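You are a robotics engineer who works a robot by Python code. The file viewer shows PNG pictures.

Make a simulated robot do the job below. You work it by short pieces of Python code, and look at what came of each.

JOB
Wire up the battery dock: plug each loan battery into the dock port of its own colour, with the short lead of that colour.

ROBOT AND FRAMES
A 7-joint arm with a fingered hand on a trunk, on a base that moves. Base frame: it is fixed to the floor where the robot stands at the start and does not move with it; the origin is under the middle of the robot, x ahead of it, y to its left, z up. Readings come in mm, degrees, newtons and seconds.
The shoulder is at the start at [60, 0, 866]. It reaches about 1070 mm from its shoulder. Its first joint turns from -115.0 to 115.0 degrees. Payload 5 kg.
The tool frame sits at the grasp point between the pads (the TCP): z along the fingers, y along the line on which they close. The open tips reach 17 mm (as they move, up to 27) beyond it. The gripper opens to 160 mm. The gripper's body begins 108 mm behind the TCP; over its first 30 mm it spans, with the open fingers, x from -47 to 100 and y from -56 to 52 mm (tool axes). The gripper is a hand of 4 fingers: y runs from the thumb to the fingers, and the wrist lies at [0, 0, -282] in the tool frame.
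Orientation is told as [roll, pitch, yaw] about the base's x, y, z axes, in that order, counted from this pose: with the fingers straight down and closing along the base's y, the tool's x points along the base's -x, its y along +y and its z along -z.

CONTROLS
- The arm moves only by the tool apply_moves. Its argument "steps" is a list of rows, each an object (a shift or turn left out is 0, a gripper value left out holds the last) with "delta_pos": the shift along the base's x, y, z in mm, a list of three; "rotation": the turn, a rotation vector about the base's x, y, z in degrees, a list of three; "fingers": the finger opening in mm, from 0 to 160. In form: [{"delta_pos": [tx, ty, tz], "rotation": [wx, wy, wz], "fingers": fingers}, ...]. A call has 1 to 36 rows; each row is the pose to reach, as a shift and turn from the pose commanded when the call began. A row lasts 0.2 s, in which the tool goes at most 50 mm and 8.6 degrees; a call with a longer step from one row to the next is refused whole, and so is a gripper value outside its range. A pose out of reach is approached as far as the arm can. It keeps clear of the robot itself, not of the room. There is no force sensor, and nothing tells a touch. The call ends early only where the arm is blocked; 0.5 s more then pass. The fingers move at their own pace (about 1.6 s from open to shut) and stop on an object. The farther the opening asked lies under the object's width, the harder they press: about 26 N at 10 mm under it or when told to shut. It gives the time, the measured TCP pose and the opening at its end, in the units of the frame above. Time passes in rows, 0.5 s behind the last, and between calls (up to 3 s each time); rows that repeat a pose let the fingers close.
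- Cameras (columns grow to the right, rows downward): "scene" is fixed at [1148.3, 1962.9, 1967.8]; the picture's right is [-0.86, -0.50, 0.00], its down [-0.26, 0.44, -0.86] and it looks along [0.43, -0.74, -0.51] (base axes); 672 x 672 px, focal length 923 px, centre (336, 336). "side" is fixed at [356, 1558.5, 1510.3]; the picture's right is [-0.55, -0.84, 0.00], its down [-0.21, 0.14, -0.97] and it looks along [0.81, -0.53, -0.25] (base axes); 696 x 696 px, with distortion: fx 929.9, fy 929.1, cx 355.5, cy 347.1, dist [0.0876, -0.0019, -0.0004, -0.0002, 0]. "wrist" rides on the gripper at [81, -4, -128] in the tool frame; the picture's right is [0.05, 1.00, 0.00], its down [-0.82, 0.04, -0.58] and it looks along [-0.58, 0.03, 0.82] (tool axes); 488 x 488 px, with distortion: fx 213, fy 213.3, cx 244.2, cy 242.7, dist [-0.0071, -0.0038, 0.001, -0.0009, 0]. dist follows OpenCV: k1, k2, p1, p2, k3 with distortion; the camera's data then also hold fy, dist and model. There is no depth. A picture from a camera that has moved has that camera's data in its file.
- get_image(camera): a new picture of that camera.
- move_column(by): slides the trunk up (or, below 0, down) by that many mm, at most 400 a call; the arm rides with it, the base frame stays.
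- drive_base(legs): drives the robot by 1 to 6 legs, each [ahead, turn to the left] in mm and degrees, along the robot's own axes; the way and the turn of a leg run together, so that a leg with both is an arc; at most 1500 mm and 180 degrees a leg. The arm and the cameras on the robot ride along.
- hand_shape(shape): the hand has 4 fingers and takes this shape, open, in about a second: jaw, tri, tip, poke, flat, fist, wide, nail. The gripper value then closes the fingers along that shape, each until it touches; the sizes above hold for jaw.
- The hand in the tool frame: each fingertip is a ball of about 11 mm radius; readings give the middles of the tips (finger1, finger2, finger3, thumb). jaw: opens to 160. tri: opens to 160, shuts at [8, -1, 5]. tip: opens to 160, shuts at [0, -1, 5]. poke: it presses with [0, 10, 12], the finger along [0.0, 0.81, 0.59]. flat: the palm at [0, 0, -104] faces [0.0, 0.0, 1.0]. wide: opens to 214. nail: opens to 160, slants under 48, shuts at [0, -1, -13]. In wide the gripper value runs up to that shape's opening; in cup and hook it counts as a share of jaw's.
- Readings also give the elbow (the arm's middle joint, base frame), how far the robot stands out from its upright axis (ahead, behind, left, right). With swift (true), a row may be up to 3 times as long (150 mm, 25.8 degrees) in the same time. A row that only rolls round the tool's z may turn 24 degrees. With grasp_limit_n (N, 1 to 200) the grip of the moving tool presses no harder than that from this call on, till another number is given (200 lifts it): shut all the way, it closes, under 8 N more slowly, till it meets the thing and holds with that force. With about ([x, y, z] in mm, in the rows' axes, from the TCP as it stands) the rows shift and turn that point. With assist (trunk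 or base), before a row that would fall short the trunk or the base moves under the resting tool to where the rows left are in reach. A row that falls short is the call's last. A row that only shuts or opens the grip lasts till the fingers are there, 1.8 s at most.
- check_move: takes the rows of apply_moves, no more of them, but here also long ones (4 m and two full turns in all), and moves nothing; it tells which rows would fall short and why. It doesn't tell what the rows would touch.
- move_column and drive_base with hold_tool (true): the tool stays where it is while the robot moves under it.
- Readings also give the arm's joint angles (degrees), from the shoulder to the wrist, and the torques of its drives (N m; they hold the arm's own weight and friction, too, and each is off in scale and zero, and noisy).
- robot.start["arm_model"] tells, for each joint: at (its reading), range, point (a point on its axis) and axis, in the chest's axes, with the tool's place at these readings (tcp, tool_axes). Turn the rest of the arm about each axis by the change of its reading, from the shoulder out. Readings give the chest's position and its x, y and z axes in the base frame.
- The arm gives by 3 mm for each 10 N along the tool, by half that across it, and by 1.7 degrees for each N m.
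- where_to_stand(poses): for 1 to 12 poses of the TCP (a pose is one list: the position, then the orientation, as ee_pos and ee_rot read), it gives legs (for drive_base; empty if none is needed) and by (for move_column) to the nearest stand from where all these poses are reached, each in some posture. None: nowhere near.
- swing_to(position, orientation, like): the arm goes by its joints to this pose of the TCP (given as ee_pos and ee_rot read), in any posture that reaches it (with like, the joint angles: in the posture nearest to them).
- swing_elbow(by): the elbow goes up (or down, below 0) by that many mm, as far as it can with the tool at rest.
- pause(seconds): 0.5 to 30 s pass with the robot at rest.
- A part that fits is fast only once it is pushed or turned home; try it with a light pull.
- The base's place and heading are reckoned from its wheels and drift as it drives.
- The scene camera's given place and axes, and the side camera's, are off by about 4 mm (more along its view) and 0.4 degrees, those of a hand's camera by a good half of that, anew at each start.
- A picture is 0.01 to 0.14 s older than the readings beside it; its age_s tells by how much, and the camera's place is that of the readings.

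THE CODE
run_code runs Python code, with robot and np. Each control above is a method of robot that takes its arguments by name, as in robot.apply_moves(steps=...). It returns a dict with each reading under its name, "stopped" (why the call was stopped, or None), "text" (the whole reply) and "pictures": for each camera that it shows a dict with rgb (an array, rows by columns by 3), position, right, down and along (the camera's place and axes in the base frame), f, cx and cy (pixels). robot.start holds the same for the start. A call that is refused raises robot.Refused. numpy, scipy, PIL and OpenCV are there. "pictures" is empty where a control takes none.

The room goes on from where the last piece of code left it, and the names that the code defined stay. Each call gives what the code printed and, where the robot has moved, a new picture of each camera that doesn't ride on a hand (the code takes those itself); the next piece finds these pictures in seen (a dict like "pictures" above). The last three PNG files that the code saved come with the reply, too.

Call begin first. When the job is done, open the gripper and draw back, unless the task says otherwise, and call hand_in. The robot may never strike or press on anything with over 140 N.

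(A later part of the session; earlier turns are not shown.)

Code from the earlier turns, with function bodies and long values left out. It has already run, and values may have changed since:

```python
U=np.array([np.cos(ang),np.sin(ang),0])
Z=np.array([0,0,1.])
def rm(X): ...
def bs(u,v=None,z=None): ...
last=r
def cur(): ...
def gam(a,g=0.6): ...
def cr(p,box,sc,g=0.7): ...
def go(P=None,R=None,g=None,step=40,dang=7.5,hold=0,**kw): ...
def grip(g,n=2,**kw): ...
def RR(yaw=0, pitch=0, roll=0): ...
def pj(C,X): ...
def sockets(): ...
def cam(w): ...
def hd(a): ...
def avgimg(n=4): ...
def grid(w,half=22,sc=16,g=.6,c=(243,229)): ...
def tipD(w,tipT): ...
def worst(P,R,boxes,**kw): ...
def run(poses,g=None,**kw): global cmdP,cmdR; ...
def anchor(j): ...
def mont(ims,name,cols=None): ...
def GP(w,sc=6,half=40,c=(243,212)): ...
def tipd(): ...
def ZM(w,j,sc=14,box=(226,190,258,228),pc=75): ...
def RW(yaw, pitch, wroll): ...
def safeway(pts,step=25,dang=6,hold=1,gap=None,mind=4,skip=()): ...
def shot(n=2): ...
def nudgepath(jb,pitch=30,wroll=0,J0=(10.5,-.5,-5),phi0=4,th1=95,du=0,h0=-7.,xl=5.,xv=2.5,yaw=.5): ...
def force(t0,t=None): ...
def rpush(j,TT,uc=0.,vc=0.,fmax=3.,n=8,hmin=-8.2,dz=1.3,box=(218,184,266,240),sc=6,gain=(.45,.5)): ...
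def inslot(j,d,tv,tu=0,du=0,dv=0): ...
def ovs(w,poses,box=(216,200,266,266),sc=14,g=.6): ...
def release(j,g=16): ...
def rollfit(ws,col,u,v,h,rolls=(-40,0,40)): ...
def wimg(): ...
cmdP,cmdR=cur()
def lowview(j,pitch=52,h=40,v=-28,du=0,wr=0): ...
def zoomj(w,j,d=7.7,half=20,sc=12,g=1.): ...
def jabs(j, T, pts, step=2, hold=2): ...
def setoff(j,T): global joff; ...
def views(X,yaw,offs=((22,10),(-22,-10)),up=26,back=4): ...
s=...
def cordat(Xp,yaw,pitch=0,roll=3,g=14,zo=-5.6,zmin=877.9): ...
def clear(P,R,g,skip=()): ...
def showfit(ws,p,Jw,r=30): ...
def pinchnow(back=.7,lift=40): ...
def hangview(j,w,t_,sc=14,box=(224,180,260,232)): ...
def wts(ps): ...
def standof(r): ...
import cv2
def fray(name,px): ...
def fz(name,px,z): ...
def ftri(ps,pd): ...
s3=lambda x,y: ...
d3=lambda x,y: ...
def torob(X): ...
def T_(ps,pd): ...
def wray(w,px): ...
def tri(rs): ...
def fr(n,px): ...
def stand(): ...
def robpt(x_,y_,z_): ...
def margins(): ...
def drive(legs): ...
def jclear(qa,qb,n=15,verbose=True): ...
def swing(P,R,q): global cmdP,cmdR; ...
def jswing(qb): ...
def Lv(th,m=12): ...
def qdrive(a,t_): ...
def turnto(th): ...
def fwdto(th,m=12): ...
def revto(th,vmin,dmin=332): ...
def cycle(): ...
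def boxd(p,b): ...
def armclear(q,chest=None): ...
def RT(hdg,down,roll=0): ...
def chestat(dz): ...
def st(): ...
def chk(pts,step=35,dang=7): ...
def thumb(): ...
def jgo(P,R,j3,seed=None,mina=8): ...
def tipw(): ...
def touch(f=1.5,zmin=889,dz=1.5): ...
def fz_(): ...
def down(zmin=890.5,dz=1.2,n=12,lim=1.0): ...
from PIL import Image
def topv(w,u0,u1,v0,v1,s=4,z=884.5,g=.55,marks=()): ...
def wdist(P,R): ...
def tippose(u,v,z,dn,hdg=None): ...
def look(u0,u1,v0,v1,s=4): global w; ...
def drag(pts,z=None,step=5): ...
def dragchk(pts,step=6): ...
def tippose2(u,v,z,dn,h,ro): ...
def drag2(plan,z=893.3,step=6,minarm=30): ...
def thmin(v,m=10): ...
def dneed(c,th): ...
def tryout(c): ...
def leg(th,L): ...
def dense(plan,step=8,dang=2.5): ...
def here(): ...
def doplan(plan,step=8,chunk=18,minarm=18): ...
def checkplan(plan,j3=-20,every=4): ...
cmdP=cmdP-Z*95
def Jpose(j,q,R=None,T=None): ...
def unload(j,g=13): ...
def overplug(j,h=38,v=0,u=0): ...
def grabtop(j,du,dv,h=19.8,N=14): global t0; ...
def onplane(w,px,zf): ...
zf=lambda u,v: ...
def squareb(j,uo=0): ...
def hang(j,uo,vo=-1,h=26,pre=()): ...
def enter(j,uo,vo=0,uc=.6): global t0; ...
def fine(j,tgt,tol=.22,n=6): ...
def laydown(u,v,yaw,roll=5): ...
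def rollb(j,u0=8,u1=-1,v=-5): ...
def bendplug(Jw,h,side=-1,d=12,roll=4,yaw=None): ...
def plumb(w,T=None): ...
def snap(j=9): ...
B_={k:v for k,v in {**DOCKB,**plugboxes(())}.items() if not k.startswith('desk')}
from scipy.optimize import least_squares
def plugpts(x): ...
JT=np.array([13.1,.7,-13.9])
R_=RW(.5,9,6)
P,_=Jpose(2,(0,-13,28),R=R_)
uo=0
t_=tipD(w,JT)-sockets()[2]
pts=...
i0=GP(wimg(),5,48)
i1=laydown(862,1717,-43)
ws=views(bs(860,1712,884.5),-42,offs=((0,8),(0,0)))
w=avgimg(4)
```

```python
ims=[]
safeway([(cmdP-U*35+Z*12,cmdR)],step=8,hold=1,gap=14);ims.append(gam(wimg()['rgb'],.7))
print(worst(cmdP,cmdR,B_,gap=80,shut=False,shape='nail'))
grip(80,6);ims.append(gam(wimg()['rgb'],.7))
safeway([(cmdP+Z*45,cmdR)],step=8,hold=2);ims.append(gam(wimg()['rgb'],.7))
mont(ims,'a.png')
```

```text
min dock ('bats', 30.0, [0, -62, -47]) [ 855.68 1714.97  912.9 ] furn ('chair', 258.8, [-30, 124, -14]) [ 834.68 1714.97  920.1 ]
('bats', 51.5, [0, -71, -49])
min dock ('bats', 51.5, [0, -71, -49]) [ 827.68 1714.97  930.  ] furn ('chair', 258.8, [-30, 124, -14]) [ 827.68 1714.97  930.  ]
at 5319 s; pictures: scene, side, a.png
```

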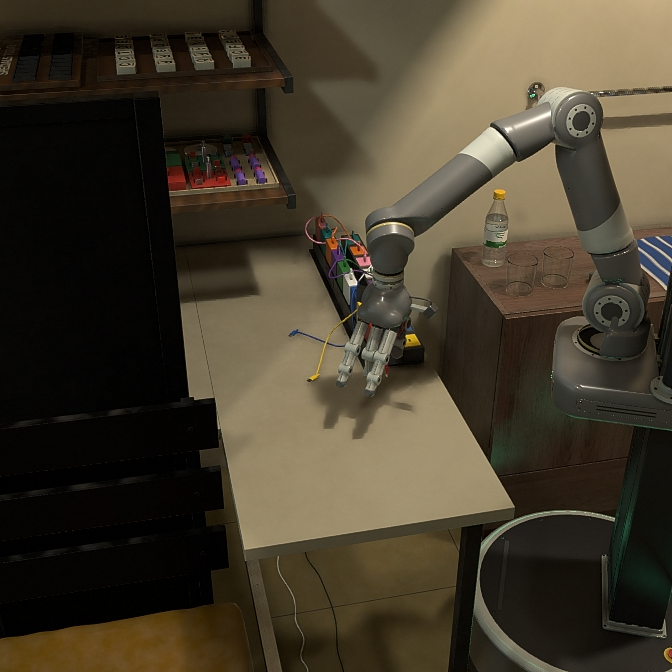

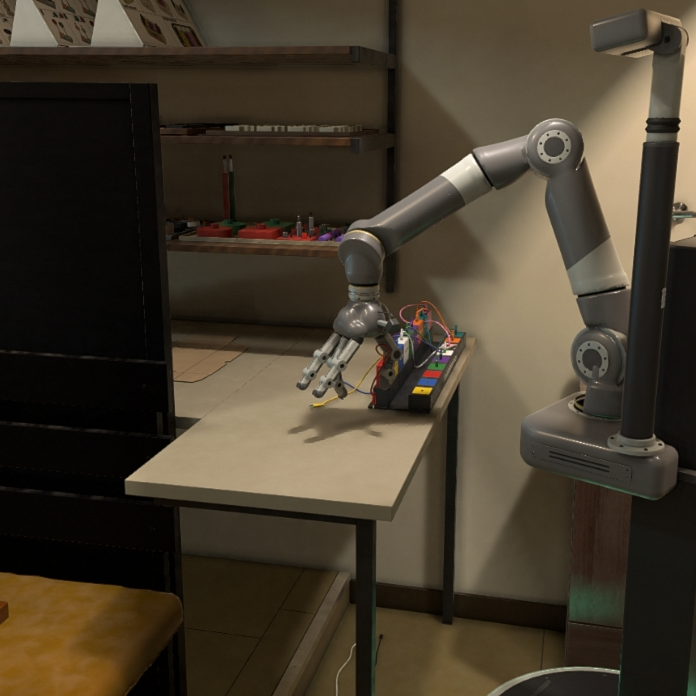

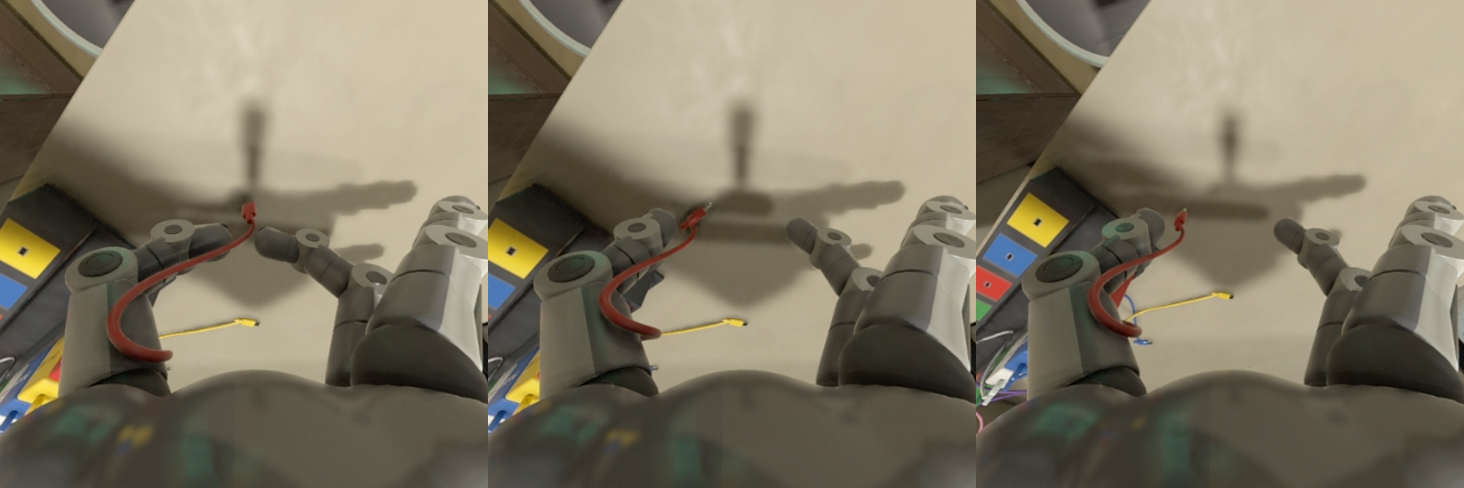

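```python
ims=[];grip(120,4)
safeway([(cmdP+Z*35+hd(300)*20,cmdR)],step=7,hold=2);ims.append(gam(wimg()['rgb'],.7))
safeway([(cmdP+Z*45+hd(320)*10,cmdR)],step=7,hold=3);ims.append(gam(wimg()['rgb'],.7))
mont(ims,'a.png');print(rm(cmdP))
```

```text
min dock ('bats', 50.9, [0, -80, -19]) [ 829.34 1712.09  973.33] furn ('chair', 261.6, [-30, 124, -14]) [ 829.34 1712.09  973.33]
min dock ('bats', 58.3, [0, -71, 4]) [ 838.77 1696.73 1008.93] furn ('chair', 278.0, [-30, 124, -14]) [ 838.77 1696.73 1008.93]
[ 845.34 1691.22 1047.5 ]
at 5325 s; pictures: scene, side, a.png
```

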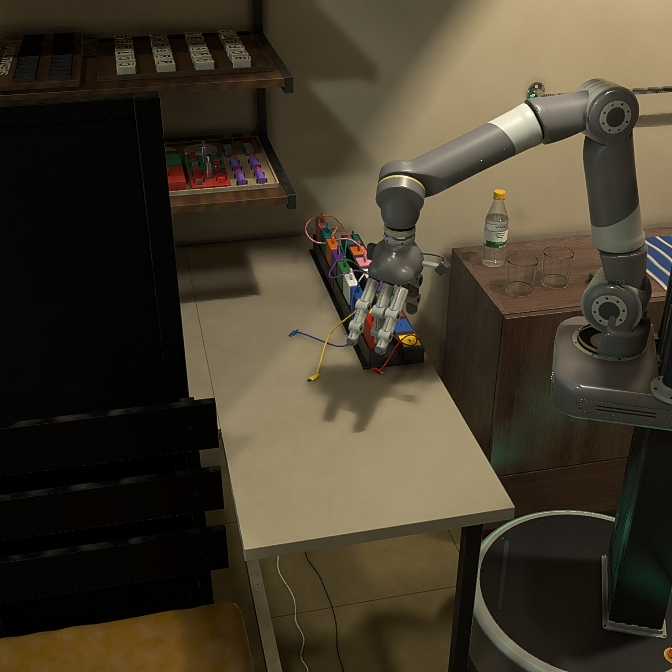

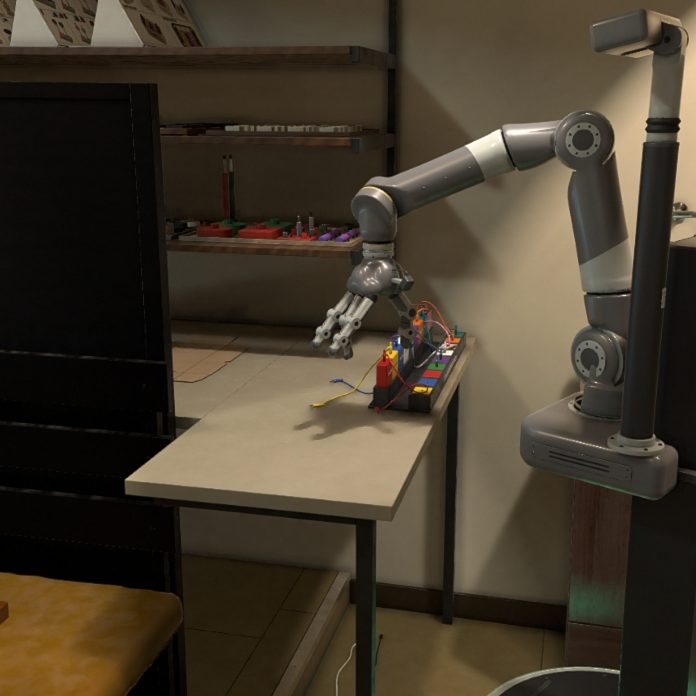

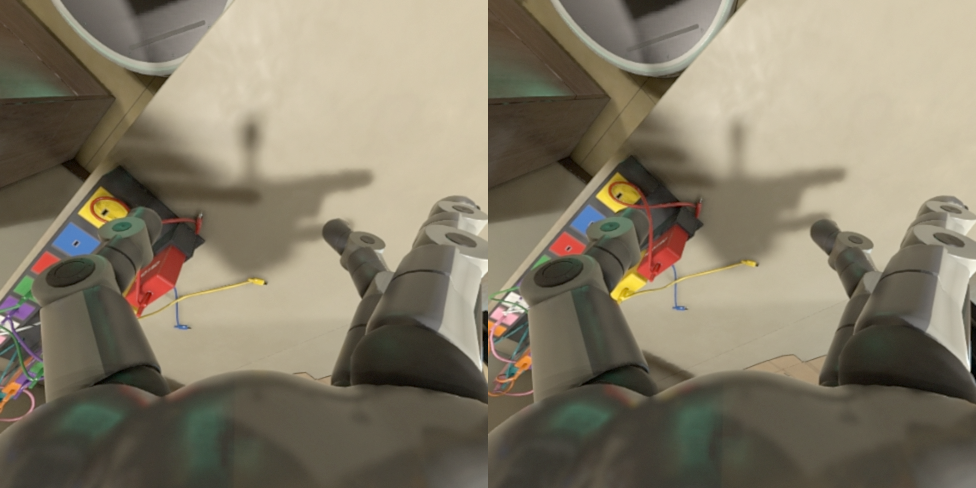

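```python
grip(14,4);ws=[]
for P,R in ((bs(905,1680,1030),RR(-60,0,4)),(bs(880,1690,990),RR(-90,15,5))):
    safeway([(P,R)],step=15,dang=6,hold=2);ws.append(shot(4))
st()
mont([cv2.resize(gam(w['rgb'],.7),None,fx=2,fy=2) for w in ws],'a.png')
mont([topv(w,870,1030,1580,1740,s=6,z=885,g=.7) for w in ws],'b.png')
```

```text
min dock ('bats', 61.0, [0, -25, -2]) [ 905. 1680. 1030.] furn ('bracket', 276.0, [-52, 0, -137]) [ 905. 1680. 1030.]
min dock ('bats', 55.0, [0, -19, -14]) [ 892.5 1685.  1010. ] furn ('panel', 278.8, [30, 124, -14]) [ 880. 1690.  990.]
[  6.6   7.2  34.7 118.3 -41.   62.9  -1.5] elbow [ 834. 1321. 1447.] arm (np.float64(173.1), 'wrist', 'bats') chest 1069.8
at 5332 s; pictures: scene, side, a.png, b.png
```

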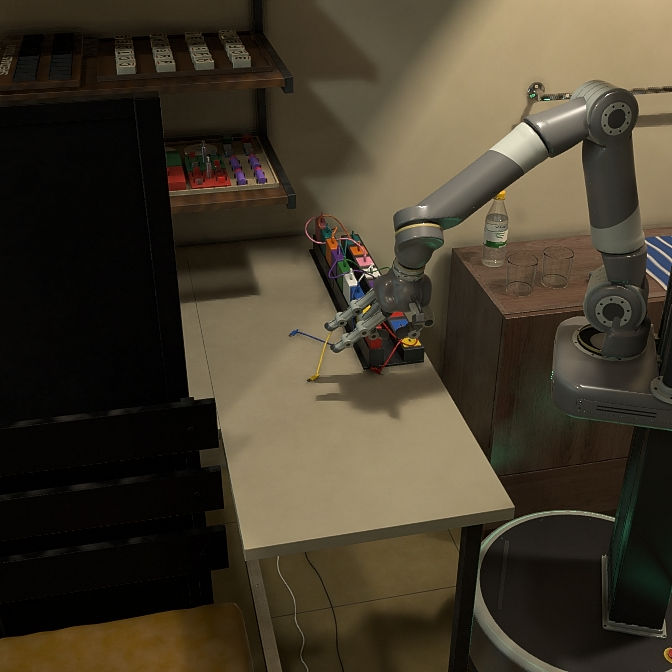

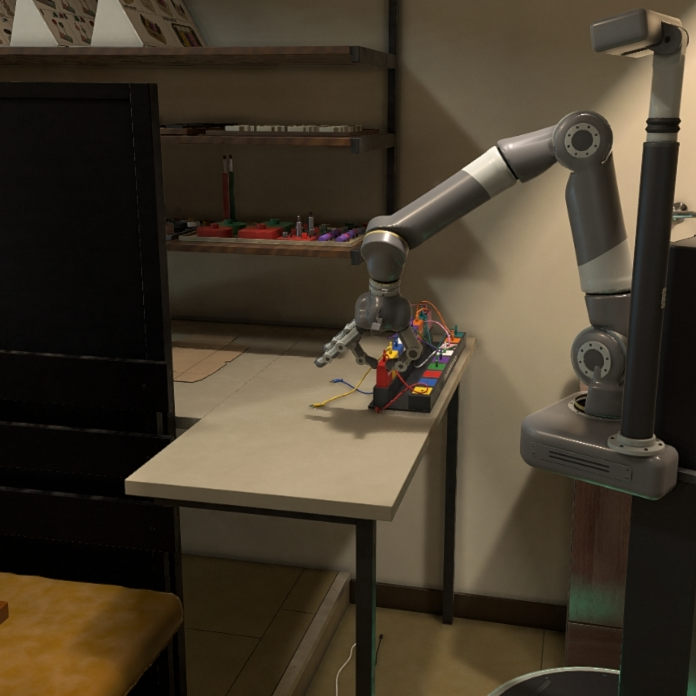

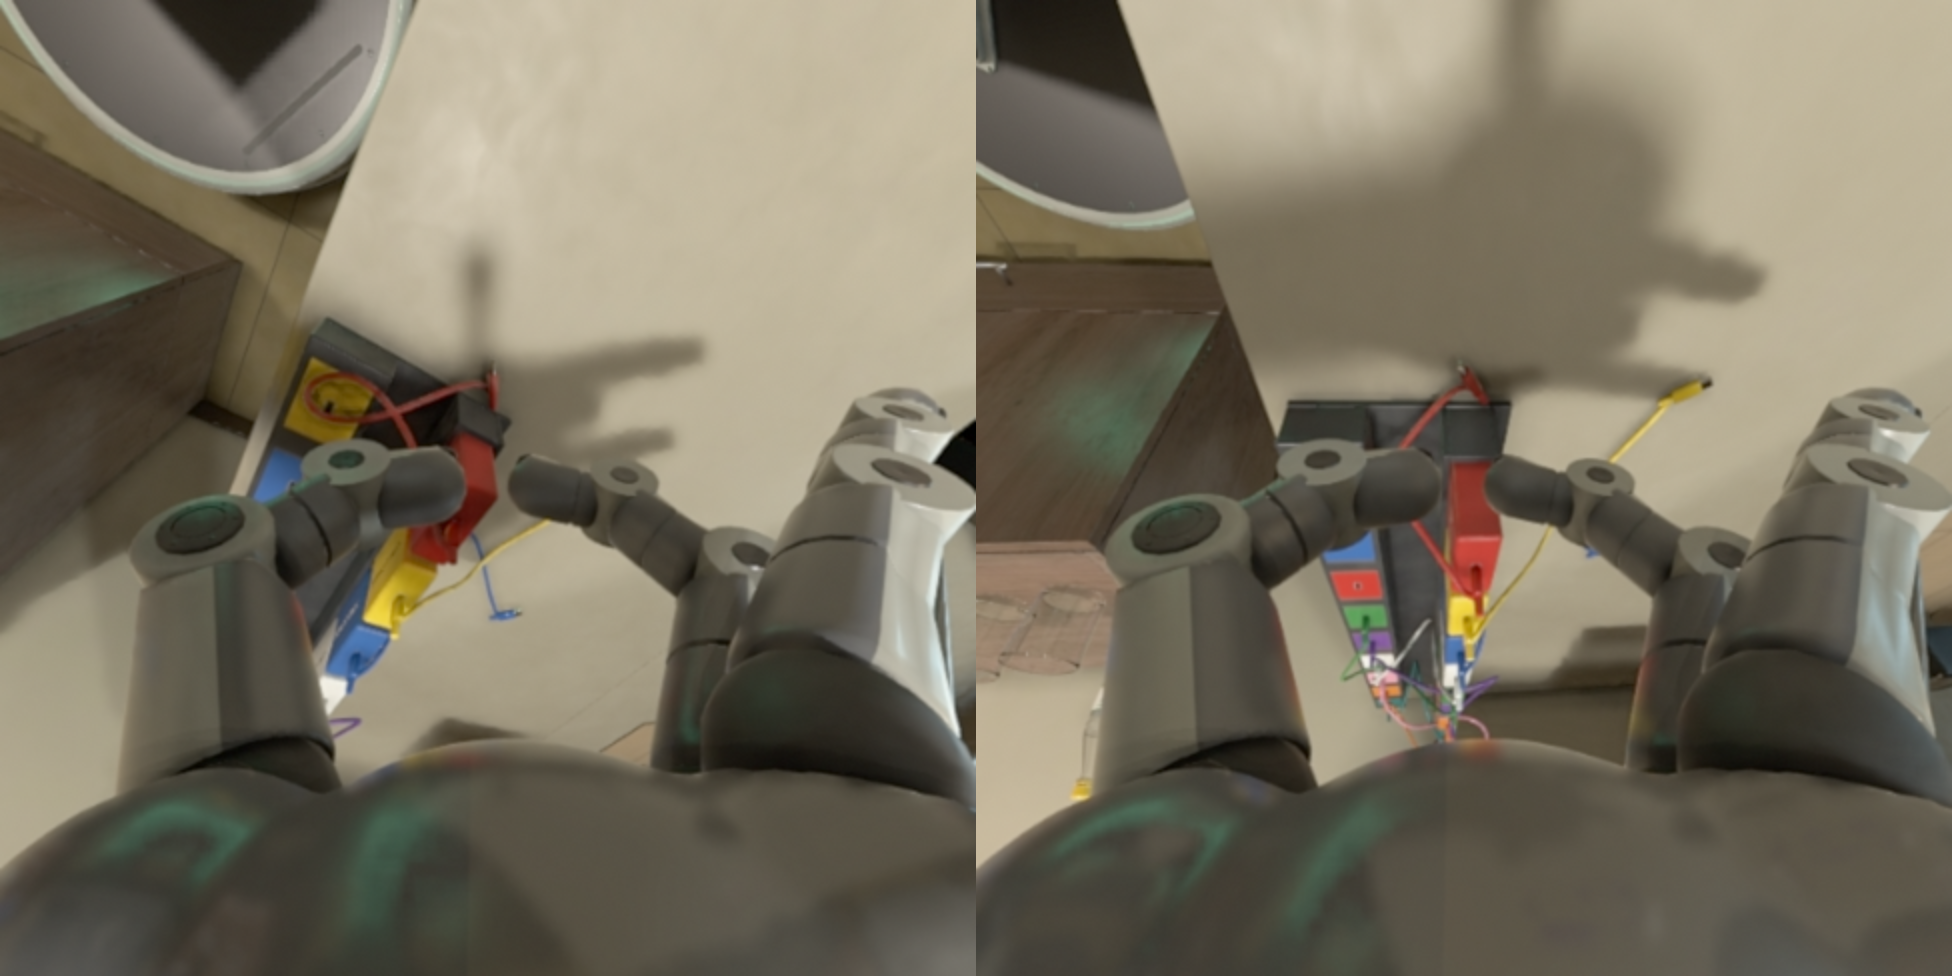

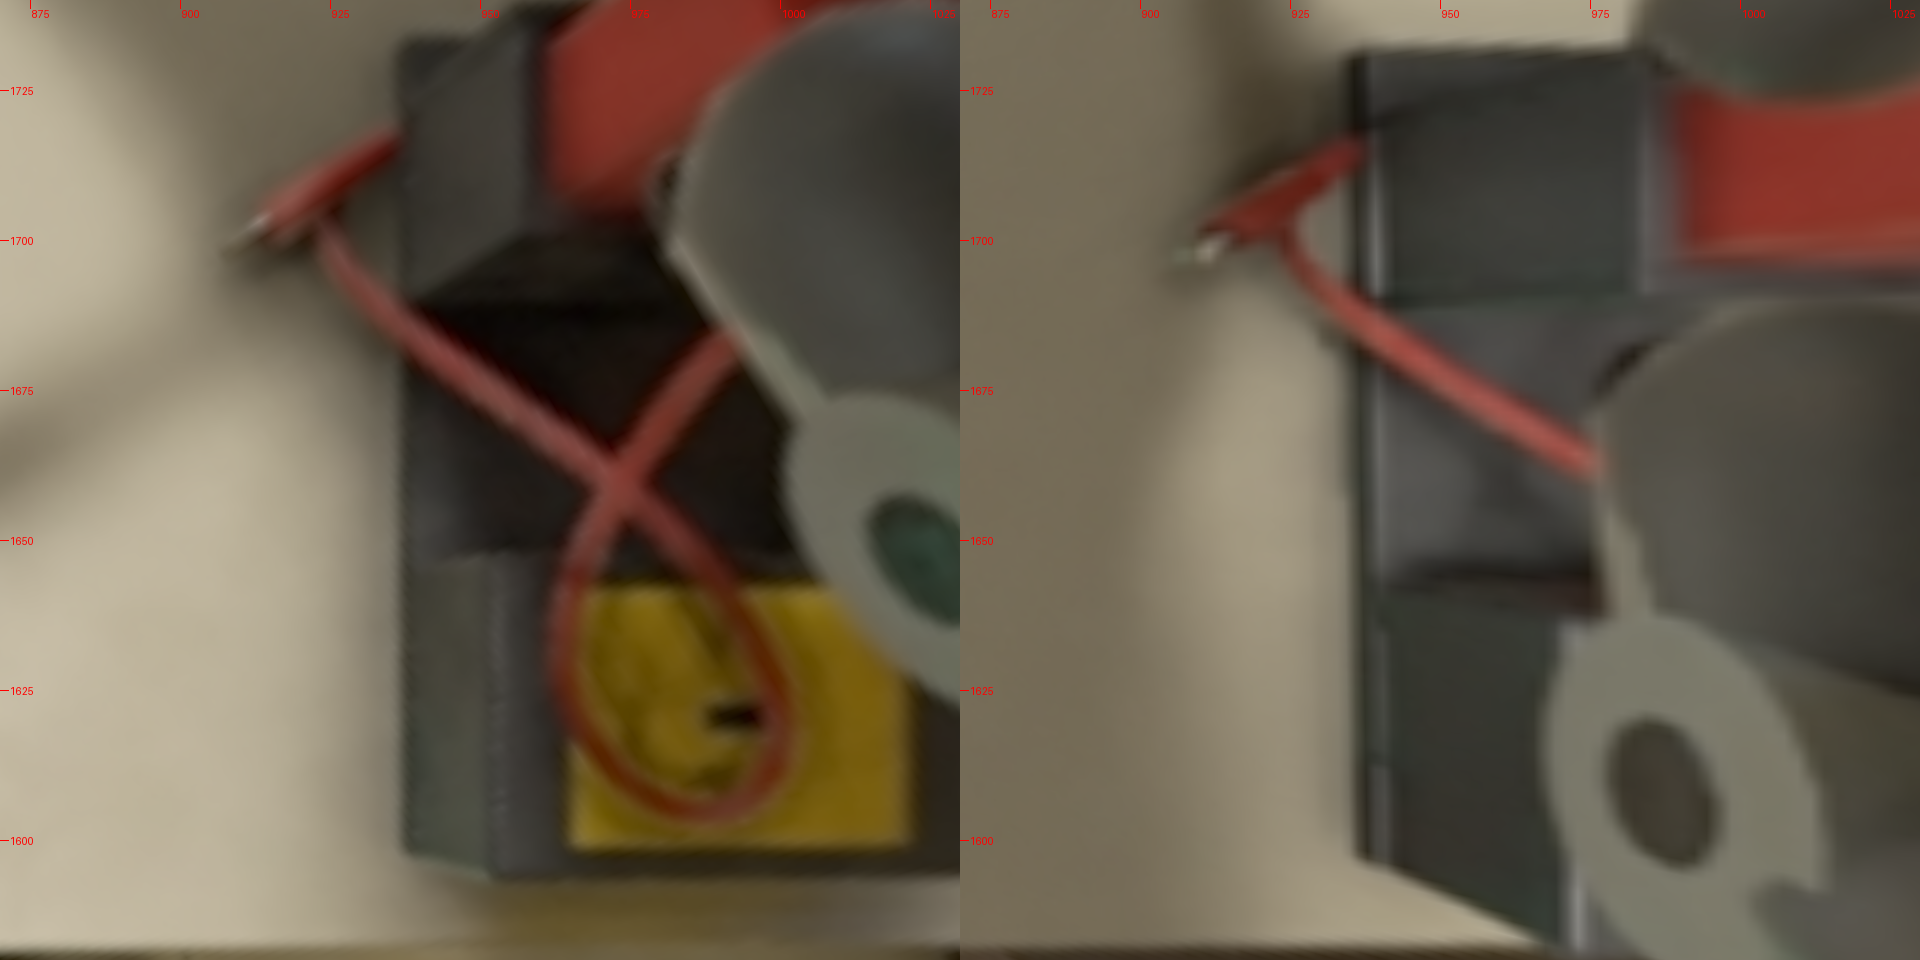

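```python
ws=[]
for P,R in ((bs(893,1690,935),RR(-57,25,5)),(bs(893,1712,935),RR(-110,25,5))):
    safeway([(P,R)],step=12,dang=6,hold=2,mind=8);ws.append(shot(4))
ims=[];cs=[]
for w in ws:
    c=np.round(pj(cam(w),bs(918,1700,892))).astype(int);cs.append(c);ims.append(grid(w['rgb'],half=45,sc=10,c=tuple(c)))
mont(ims,'a.png');print(cs)
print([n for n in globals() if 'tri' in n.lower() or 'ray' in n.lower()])
```

```text
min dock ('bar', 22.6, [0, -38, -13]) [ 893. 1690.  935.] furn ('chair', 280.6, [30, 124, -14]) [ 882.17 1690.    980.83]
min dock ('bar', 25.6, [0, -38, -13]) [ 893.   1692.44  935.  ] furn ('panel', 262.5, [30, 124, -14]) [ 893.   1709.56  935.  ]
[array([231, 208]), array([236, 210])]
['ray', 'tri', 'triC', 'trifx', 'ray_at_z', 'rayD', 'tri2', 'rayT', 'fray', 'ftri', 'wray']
at 5336 s; pictures: scene, side, a.png
```

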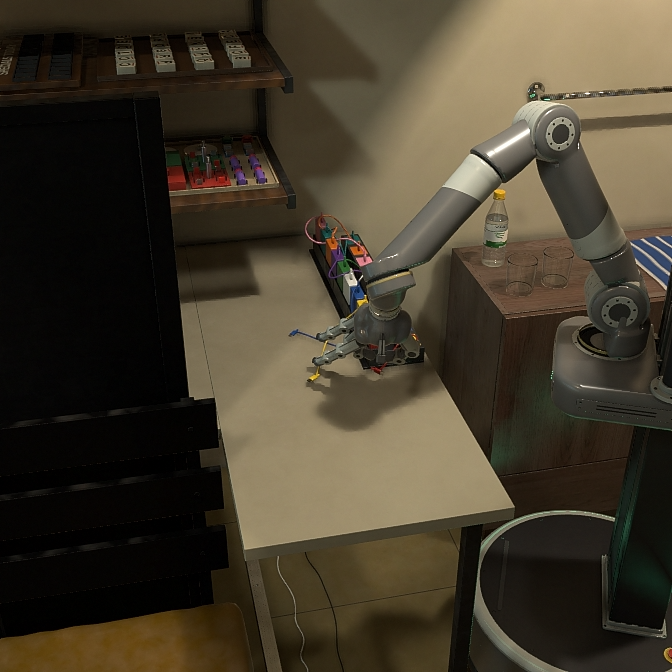

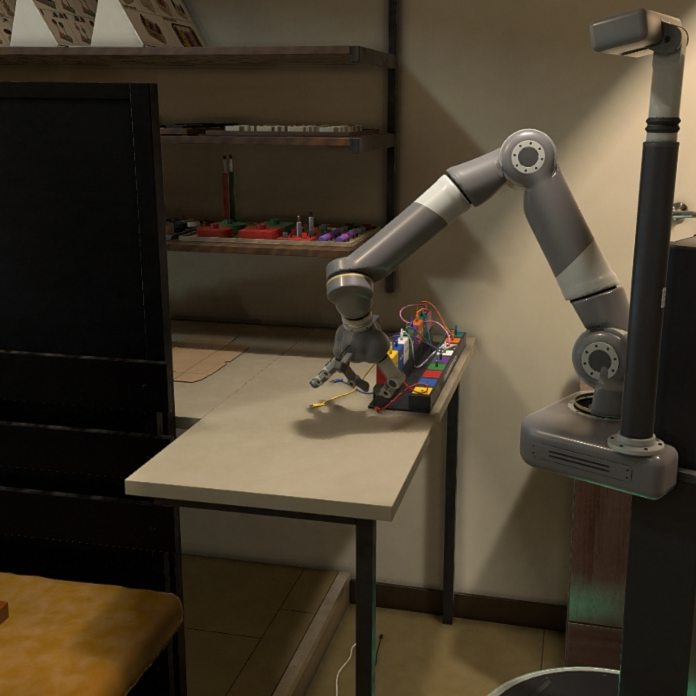

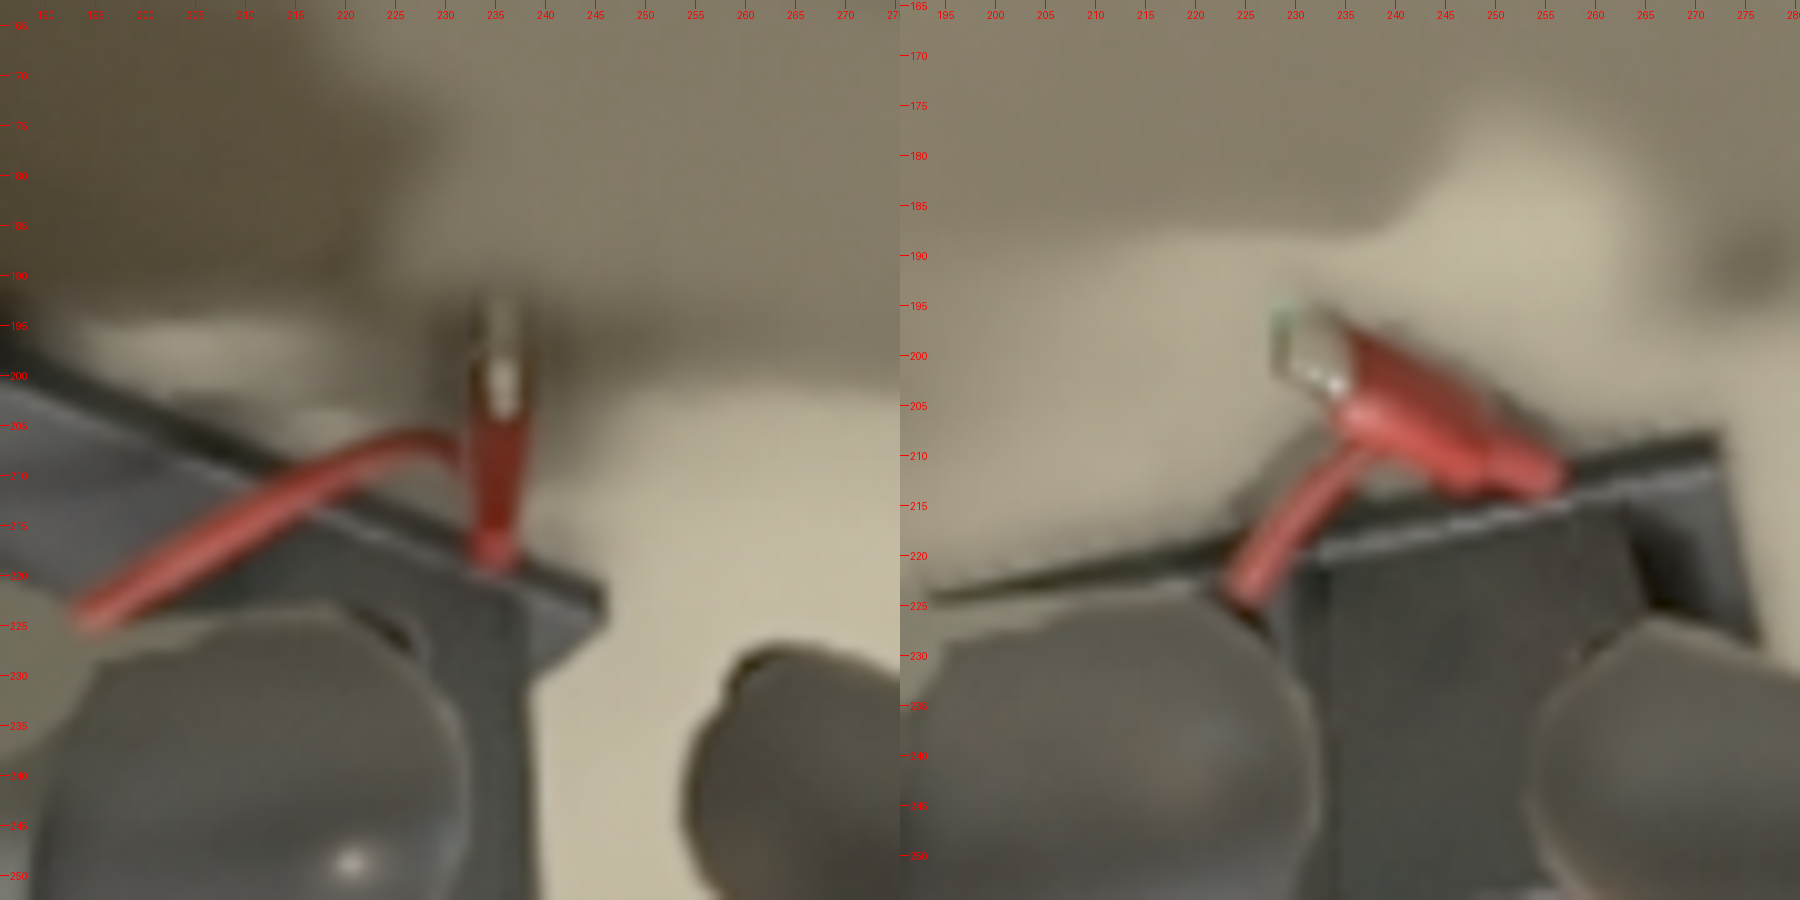

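```python
def triw(ws,pts):
    r=least_squares(lambda X:np.concatenate([pj(cam(w),X)-np.array(p) for w,p in zip(ws,pts)]),bs(918,1700,890));return r.x,np.round(r.fun,1)
for pts in ([(235.5,196),(228.7,197.5)],[(235.3,209),(242,205.5)],[(235,218),(255.5,211.5)]):
    X,res=triw(ws,pts);print(rm(X),res)
Xp=triw(ws,[(235.3,206.5),(240,204.5)])[0];print(rm(Xp));Jw=Xp
R_=RR(-60,27,6);print(worst(Xp-R_@np.array([0,-1.1,-4]),R_,B_,gap=14,shut=False,shape='nail'))
safeway([(bs(898,1697,925),R_)],step=10,dang=6,hold=1)
w=cordat(Xp,-60,pitch=27,roll=6,g=14,zo=-3.5);mont([GP(w,9,40,(243,232))],'a.png')
```

```text
[ 906.83 1697.23  886.37] [ 0.2 -0.8  0.3  0.7]
[ 919.38 1706.1   888.33] [ 0.3 -1.   0.4  1. ]
[ 933.52 1715.86  886.75] [ 0.1 -0.5  0.2  0.5]
[ 917.46 1704.6   887.8 ]
('bar', -11.4, [0, -62, -47])
min dock ('bar', 15.4, [0, -38, -13]) [ 898. 1697.  925.] furn ('panel', 261.7, [30, 124, -14]) [ 894.11 1708.67  932.78]
min dock ('bar', -7.5, [0, -50, -30]) [ 918.36 1706.44  901.2 ] furn ('panel', 276.1, [-30, 124, -14]) [ 918.36 1706.44  901.2 ]
Traceback (most recent call last):
  File "code814", line 8, in <module>
    w=cordat(Xp,-60,pitch=27,roll=6,g=14,zo=-3.5);mont([GP(w,9,40,(243,232))],'a.png')
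  File "code481", line 4, in cordat
    safeway([(P+off+Z*15,R)],step=6,dang=3,hold=1);grip(g,3)
    ~~~~~~~^^^^^^^^^^^^^^^^^^^^^^^^^^^^^^^^^^^^^^^
  File "code237", line 8, in safeway
    if ds[i][1]<mind or df[k][1]<8: raise RuntimeError('not clear')
                                    ^^^^^^^^^^^^^^^^^^^^^^^^^^^^^^^
RuntimeError: not clear
at 5338 s; pictures: scene, side
```

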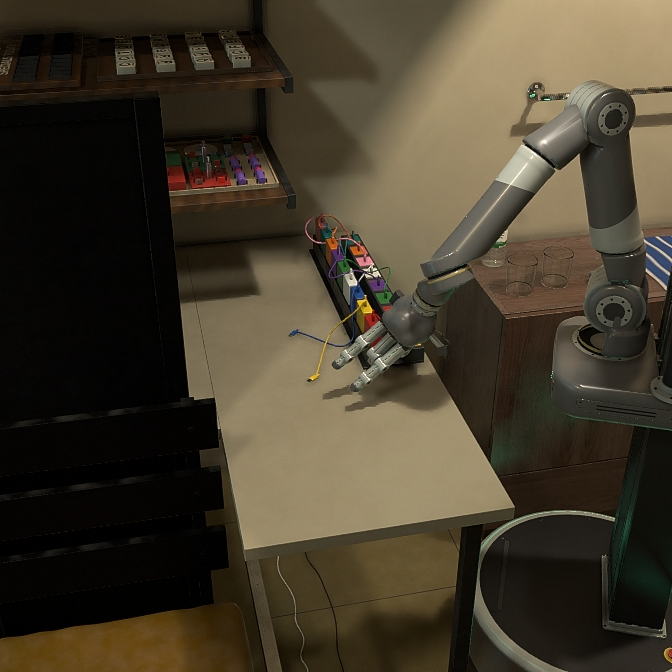

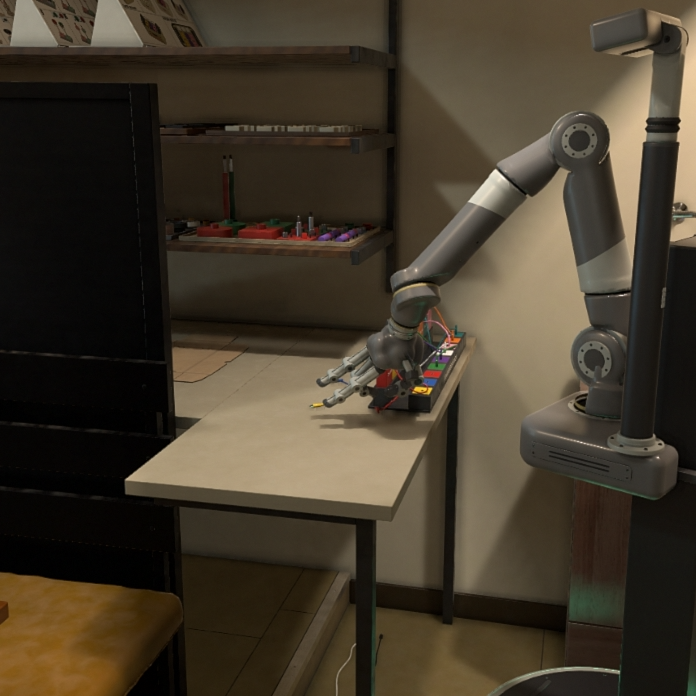

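```python
Xp=bs(909.5,1699,886.8)
for yaw in (-70,-75,-80):
    R_=RR(yaw,27,6);print(yaw,worst(Xp-R_@np.array([0,-1.1,-3.5]),R_,B_,gap=16,shut=False,shape='nail'))
R_=RR(-77,27,6)
safeway([(bs(900,1697,915),R_)],step=10,dang=6,hold=1)
w=cordat(Xp,-77,pitch=27,roll=6,g=16,zo=-3.5);mont([GP(w,9,40,(243,232))],'a.png')
```

```text
-70 ('bar', 6.8, [0, -51, -30])
-75 ('bar', 10.0, [0, -39, -13])
-80 ('bar', 12.9, [0, -39, -13])
min dock ('bar', 16.4, [0, -38, -13]) [ 898.67 1697.    921.67] furn ('panel', 279.1, [-30, 124, -14]) [ 899.33 1697.    918.33]
min dock ('bar', 12.9, [0, -38, -13]) [ 908.96 1699.9   899.9 ] furn ('panel', 280.0, [-30, 124, -14]) [ 908.96 1699.9   899.9 ]
min dock ('bar', 12.6, [0, -39, -13]) [ 908.96 1699.9   897.15] furn ('panel', 280.0, [-30, 124, -14]) [ 908.96 1699.9   897.15]
[ 910.99 1699.86  885.32] pinch pt [ 0.79 -0.28 -2.1 ] J [-7.69  3.03  1.45]
at 5343 s; pictures: scene, side, a.png
```

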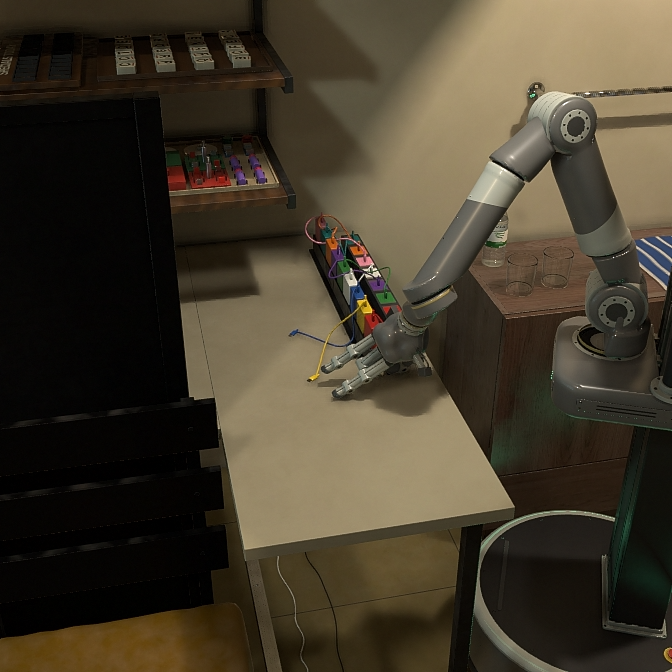

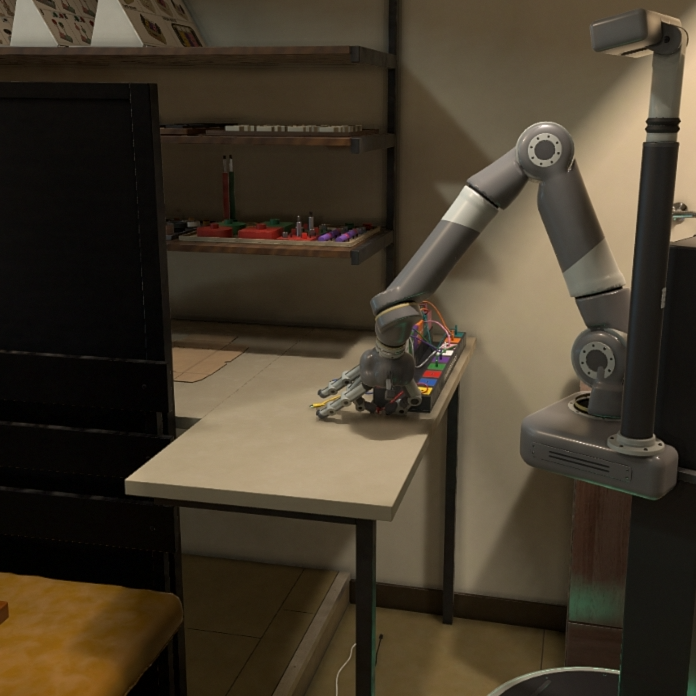

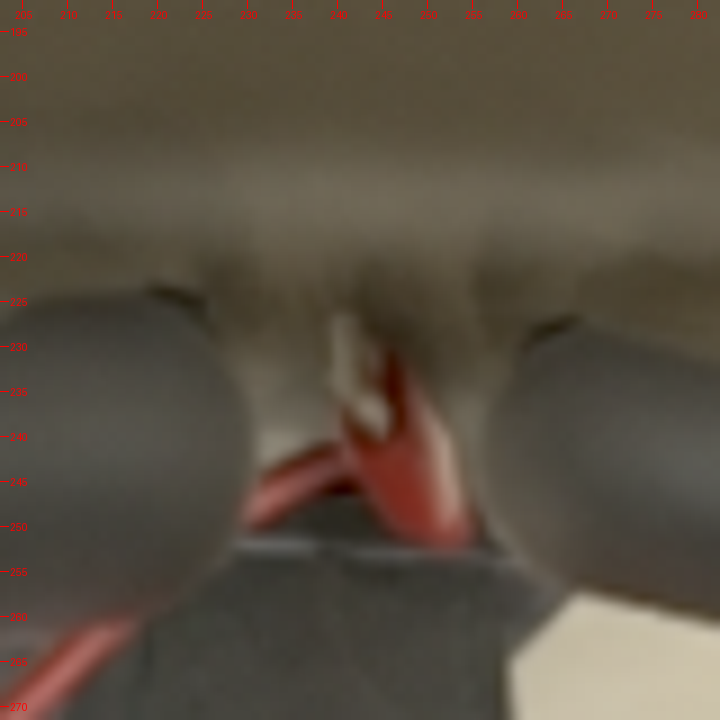

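```python
go(cmdP-Z*1.2+U*1.5,step=2,hold=1)
grip(0,4,grasp_limit_n=6);print(tipd());ims=[GP(wimg(),6,40,(243,232))]
go(cmdP+Z*6-U*10,step=3,hold=1);print(tipd());ims.append(GP(wimg(),6,40,(243,232)))
if tipd()>19:
    safeway([(bs(860,1715,930),RR(-77,22,6)),(bs(815,1765,985),RR(-77,15,6))],step=8,dang=3,hold=3);w=avgimg(2);ims.append(gam(w['rgb'],.7));print(tipd())
mont(ims,'a.png')
```

```text
22.200000000000003
22.200000000000003
min dock ('bar', 28.6, [0, -47, -30]) [ 895.95 1701.78  895.06] furn ('chair', 197.0, [-30, 124, -14]) [ 815. 1765.  985.]
22.200000000000003
at 5351 s; pictures: scene, side, a.png
```

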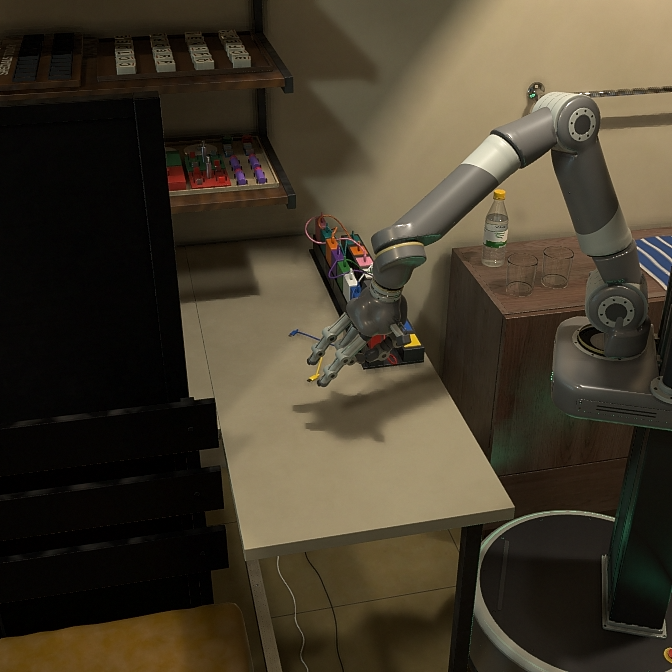

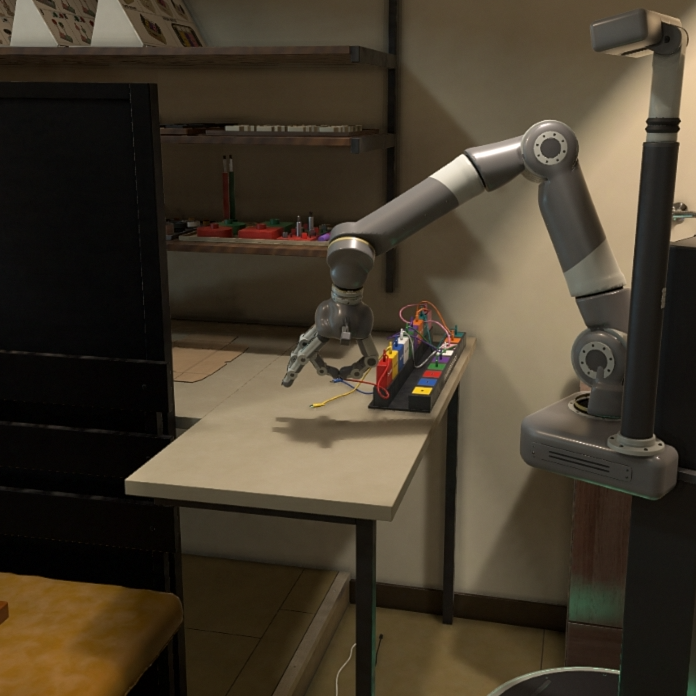

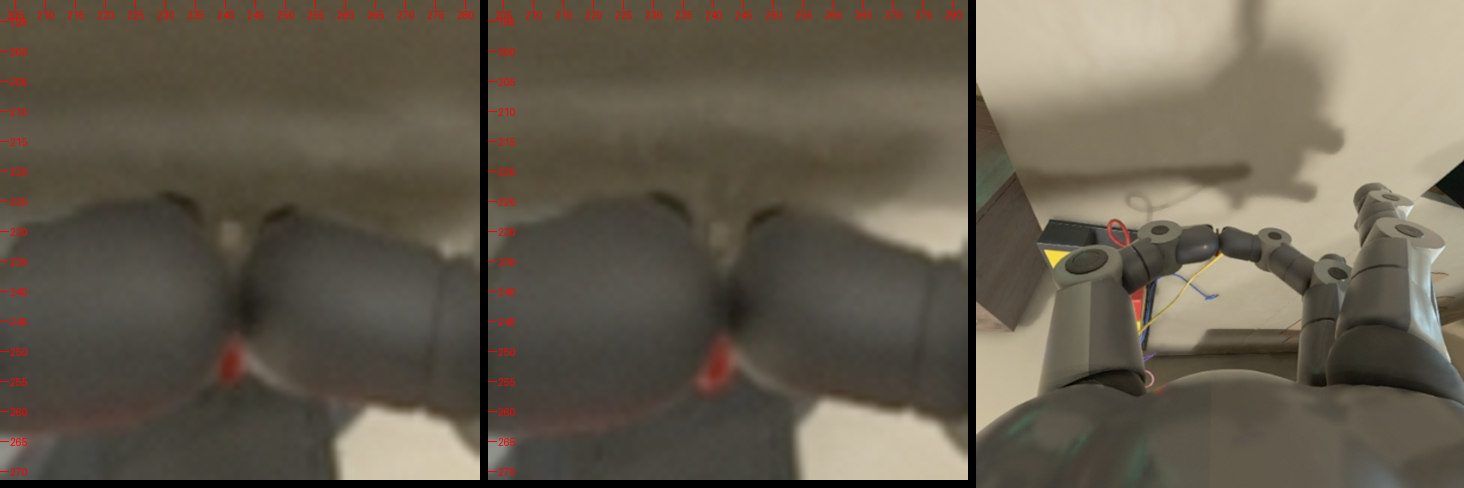

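```python
import time,inspect
print(st() if 'st' in globals() else '')
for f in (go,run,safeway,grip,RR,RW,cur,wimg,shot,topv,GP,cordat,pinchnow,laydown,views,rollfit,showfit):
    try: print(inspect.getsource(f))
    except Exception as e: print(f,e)
```

```text
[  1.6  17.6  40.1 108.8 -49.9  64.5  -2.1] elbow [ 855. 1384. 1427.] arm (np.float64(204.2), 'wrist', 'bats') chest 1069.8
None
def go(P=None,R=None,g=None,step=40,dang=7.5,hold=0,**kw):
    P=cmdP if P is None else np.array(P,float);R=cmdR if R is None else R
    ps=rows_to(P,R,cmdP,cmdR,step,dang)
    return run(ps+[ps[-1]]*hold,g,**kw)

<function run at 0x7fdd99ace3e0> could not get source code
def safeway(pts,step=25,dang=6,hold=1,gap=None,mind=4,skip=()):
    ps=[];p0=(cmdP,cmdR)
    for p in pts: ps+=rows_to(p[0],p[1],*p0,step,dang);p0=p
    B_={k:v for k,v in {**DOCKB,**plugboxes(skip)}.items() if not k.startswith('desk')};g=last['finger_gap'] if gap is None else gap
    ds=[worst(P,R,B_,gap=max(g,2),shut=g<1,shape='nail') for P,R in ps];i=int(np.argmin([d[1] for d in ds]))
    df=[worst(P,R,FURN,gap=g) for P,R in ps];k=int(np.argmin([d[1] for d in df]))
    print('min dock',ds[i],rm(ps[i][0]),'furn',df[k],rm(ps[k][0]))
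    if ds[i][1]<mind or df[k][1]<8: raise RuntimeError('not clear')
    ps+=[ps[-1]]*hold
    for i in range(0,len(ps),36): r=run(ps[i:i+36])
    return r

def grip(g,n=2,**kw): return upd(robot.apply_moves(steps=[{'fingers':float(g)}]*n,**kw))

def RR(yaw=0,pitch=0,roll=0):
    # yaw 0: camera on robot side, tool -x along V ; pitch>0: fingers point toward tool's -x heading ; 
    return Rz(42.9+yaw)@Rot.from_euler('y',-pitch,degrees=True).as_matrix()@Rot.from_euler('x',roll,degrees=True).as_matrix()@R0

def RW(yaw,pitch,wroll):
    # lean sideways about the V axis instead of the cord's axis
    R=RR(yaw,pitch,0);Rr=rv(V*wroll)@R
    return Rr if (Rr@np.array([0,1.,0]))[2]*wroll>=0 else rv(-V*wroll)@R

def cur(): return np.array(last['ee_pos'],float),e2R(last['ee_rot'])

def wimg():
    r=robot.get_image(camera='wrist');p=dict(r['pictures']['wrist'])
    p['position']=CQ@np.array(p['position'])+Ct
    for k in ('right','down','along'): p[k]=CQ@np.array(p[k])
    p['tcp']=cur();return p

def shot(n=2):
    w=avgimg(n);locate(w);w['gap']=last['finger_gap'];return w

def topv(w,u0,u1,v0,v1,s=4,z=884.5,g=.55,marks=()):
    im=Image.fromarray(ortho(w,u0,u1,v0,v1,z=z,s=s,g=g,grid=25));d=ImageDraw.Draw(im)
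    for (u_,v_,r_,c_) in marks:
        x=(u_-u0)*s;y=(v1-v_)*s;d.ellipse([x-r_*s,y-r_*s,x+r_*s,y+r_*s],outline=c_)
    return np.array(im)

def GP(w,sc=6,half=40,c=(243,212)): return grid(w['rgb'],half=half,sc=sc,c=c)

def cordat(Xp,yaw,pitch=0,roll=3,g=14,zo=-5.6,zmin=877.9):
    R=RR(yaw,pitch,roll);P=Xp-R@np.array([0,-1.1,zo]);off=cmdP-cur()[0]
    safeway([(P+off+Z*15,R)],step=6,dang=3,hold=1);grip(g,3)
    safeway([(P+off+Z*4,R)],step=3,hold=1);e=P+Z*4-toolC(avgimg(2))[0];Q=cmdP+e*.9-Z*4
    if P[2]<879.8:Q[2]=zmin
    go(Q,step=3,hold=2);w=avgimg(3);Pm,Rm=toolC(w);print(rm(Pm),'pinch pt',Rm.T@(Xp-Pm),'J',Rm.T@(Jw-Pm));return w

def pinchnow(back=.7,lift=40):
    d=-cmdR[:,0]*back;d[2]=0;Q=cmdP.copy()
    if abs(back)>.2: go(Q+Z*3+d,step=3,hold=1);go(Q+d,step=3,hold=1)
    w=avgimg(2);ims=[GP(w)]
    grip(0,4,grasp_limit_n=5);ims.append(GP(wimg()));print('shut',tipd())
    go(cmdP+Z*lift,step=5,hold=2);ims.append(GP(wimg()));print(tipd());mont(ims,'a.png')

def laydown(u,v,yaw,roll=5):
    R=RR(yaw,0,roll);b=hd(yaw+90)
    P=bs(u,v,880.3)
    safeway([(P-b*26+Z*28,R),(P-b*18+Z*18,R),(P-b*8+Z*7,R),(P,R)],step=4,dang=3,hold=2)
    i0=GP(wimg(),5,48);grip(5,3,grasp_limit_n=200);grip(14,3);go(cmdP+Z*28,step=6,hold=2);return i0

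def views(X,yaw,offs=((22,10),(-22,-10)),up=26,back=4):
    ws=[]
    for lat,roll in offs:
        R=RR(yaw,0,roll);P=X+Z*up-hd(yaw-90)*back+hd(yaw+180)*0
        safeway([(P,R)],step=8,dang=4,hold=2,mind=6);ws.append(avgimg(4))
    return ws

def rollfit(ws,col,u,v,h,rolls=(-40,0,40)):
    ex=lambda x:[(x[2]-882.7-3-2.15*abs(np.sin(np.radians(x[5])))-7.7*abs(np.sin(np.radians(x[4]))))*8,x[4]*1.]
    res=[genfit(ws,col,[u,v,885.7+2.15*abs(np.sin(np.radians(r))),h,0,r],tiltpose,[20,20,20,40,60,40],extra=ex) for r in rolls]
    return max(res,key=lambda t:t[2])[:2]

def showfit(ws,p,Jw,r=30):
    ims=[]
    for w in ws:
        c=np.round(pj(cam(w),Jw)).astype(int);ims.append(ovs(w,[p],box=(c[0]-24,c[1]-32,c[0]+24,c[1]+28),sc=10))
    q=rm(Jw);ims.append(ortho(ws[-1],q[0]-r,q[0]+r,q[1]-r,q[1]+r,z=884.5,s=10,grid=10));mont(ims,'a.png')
at 5351 s; pictures: none, as the robot has not moved
```

```python
w=shot(3)
print(rm(cur()[0]),last['finger_gap'],tipd())
Image.fromarray(w['rgb']).resize((976,976),Image.LANCZOS).save('a.png')
s=robot.get_image(camera='side')['pictures']['side'];sc_=robot.get_image(camera='scene')['pictures']['scene']
Image.fromarray(s['rgb']).save('b.png')
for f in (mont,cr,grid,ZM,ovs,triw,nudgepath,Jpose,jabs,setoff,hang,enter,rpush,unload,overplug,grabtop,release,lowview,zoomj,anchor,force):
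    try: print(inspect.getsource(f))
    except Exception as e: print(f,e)
```

```text
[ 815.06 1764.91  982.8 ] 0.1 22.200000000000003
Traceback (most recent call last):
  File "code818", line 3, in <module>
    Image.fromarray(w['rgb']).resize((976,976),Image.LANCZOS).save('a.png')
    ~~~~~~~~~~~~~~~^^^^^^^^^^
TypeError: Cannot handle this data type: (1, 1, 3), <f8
at 5351 s; pictures: none, as the robot has not moved
```

```python
u8=lambda a:np.clip(a,0,255).astype(np.uint8)
Image.fromarray(u8(255*(w['rgb']/255)**.7)).resize((976,976),Image.LANCZOS).save('a.png')
s=robot.get_image(camera='side')['pictures']['side'];sc_=robot.get_image(camera='scene')['pictures']['scene']
Image.fromarray(s['rgb']).save('b.png')
```

```text
at 5351 s; pictures: a.png, b.png
```

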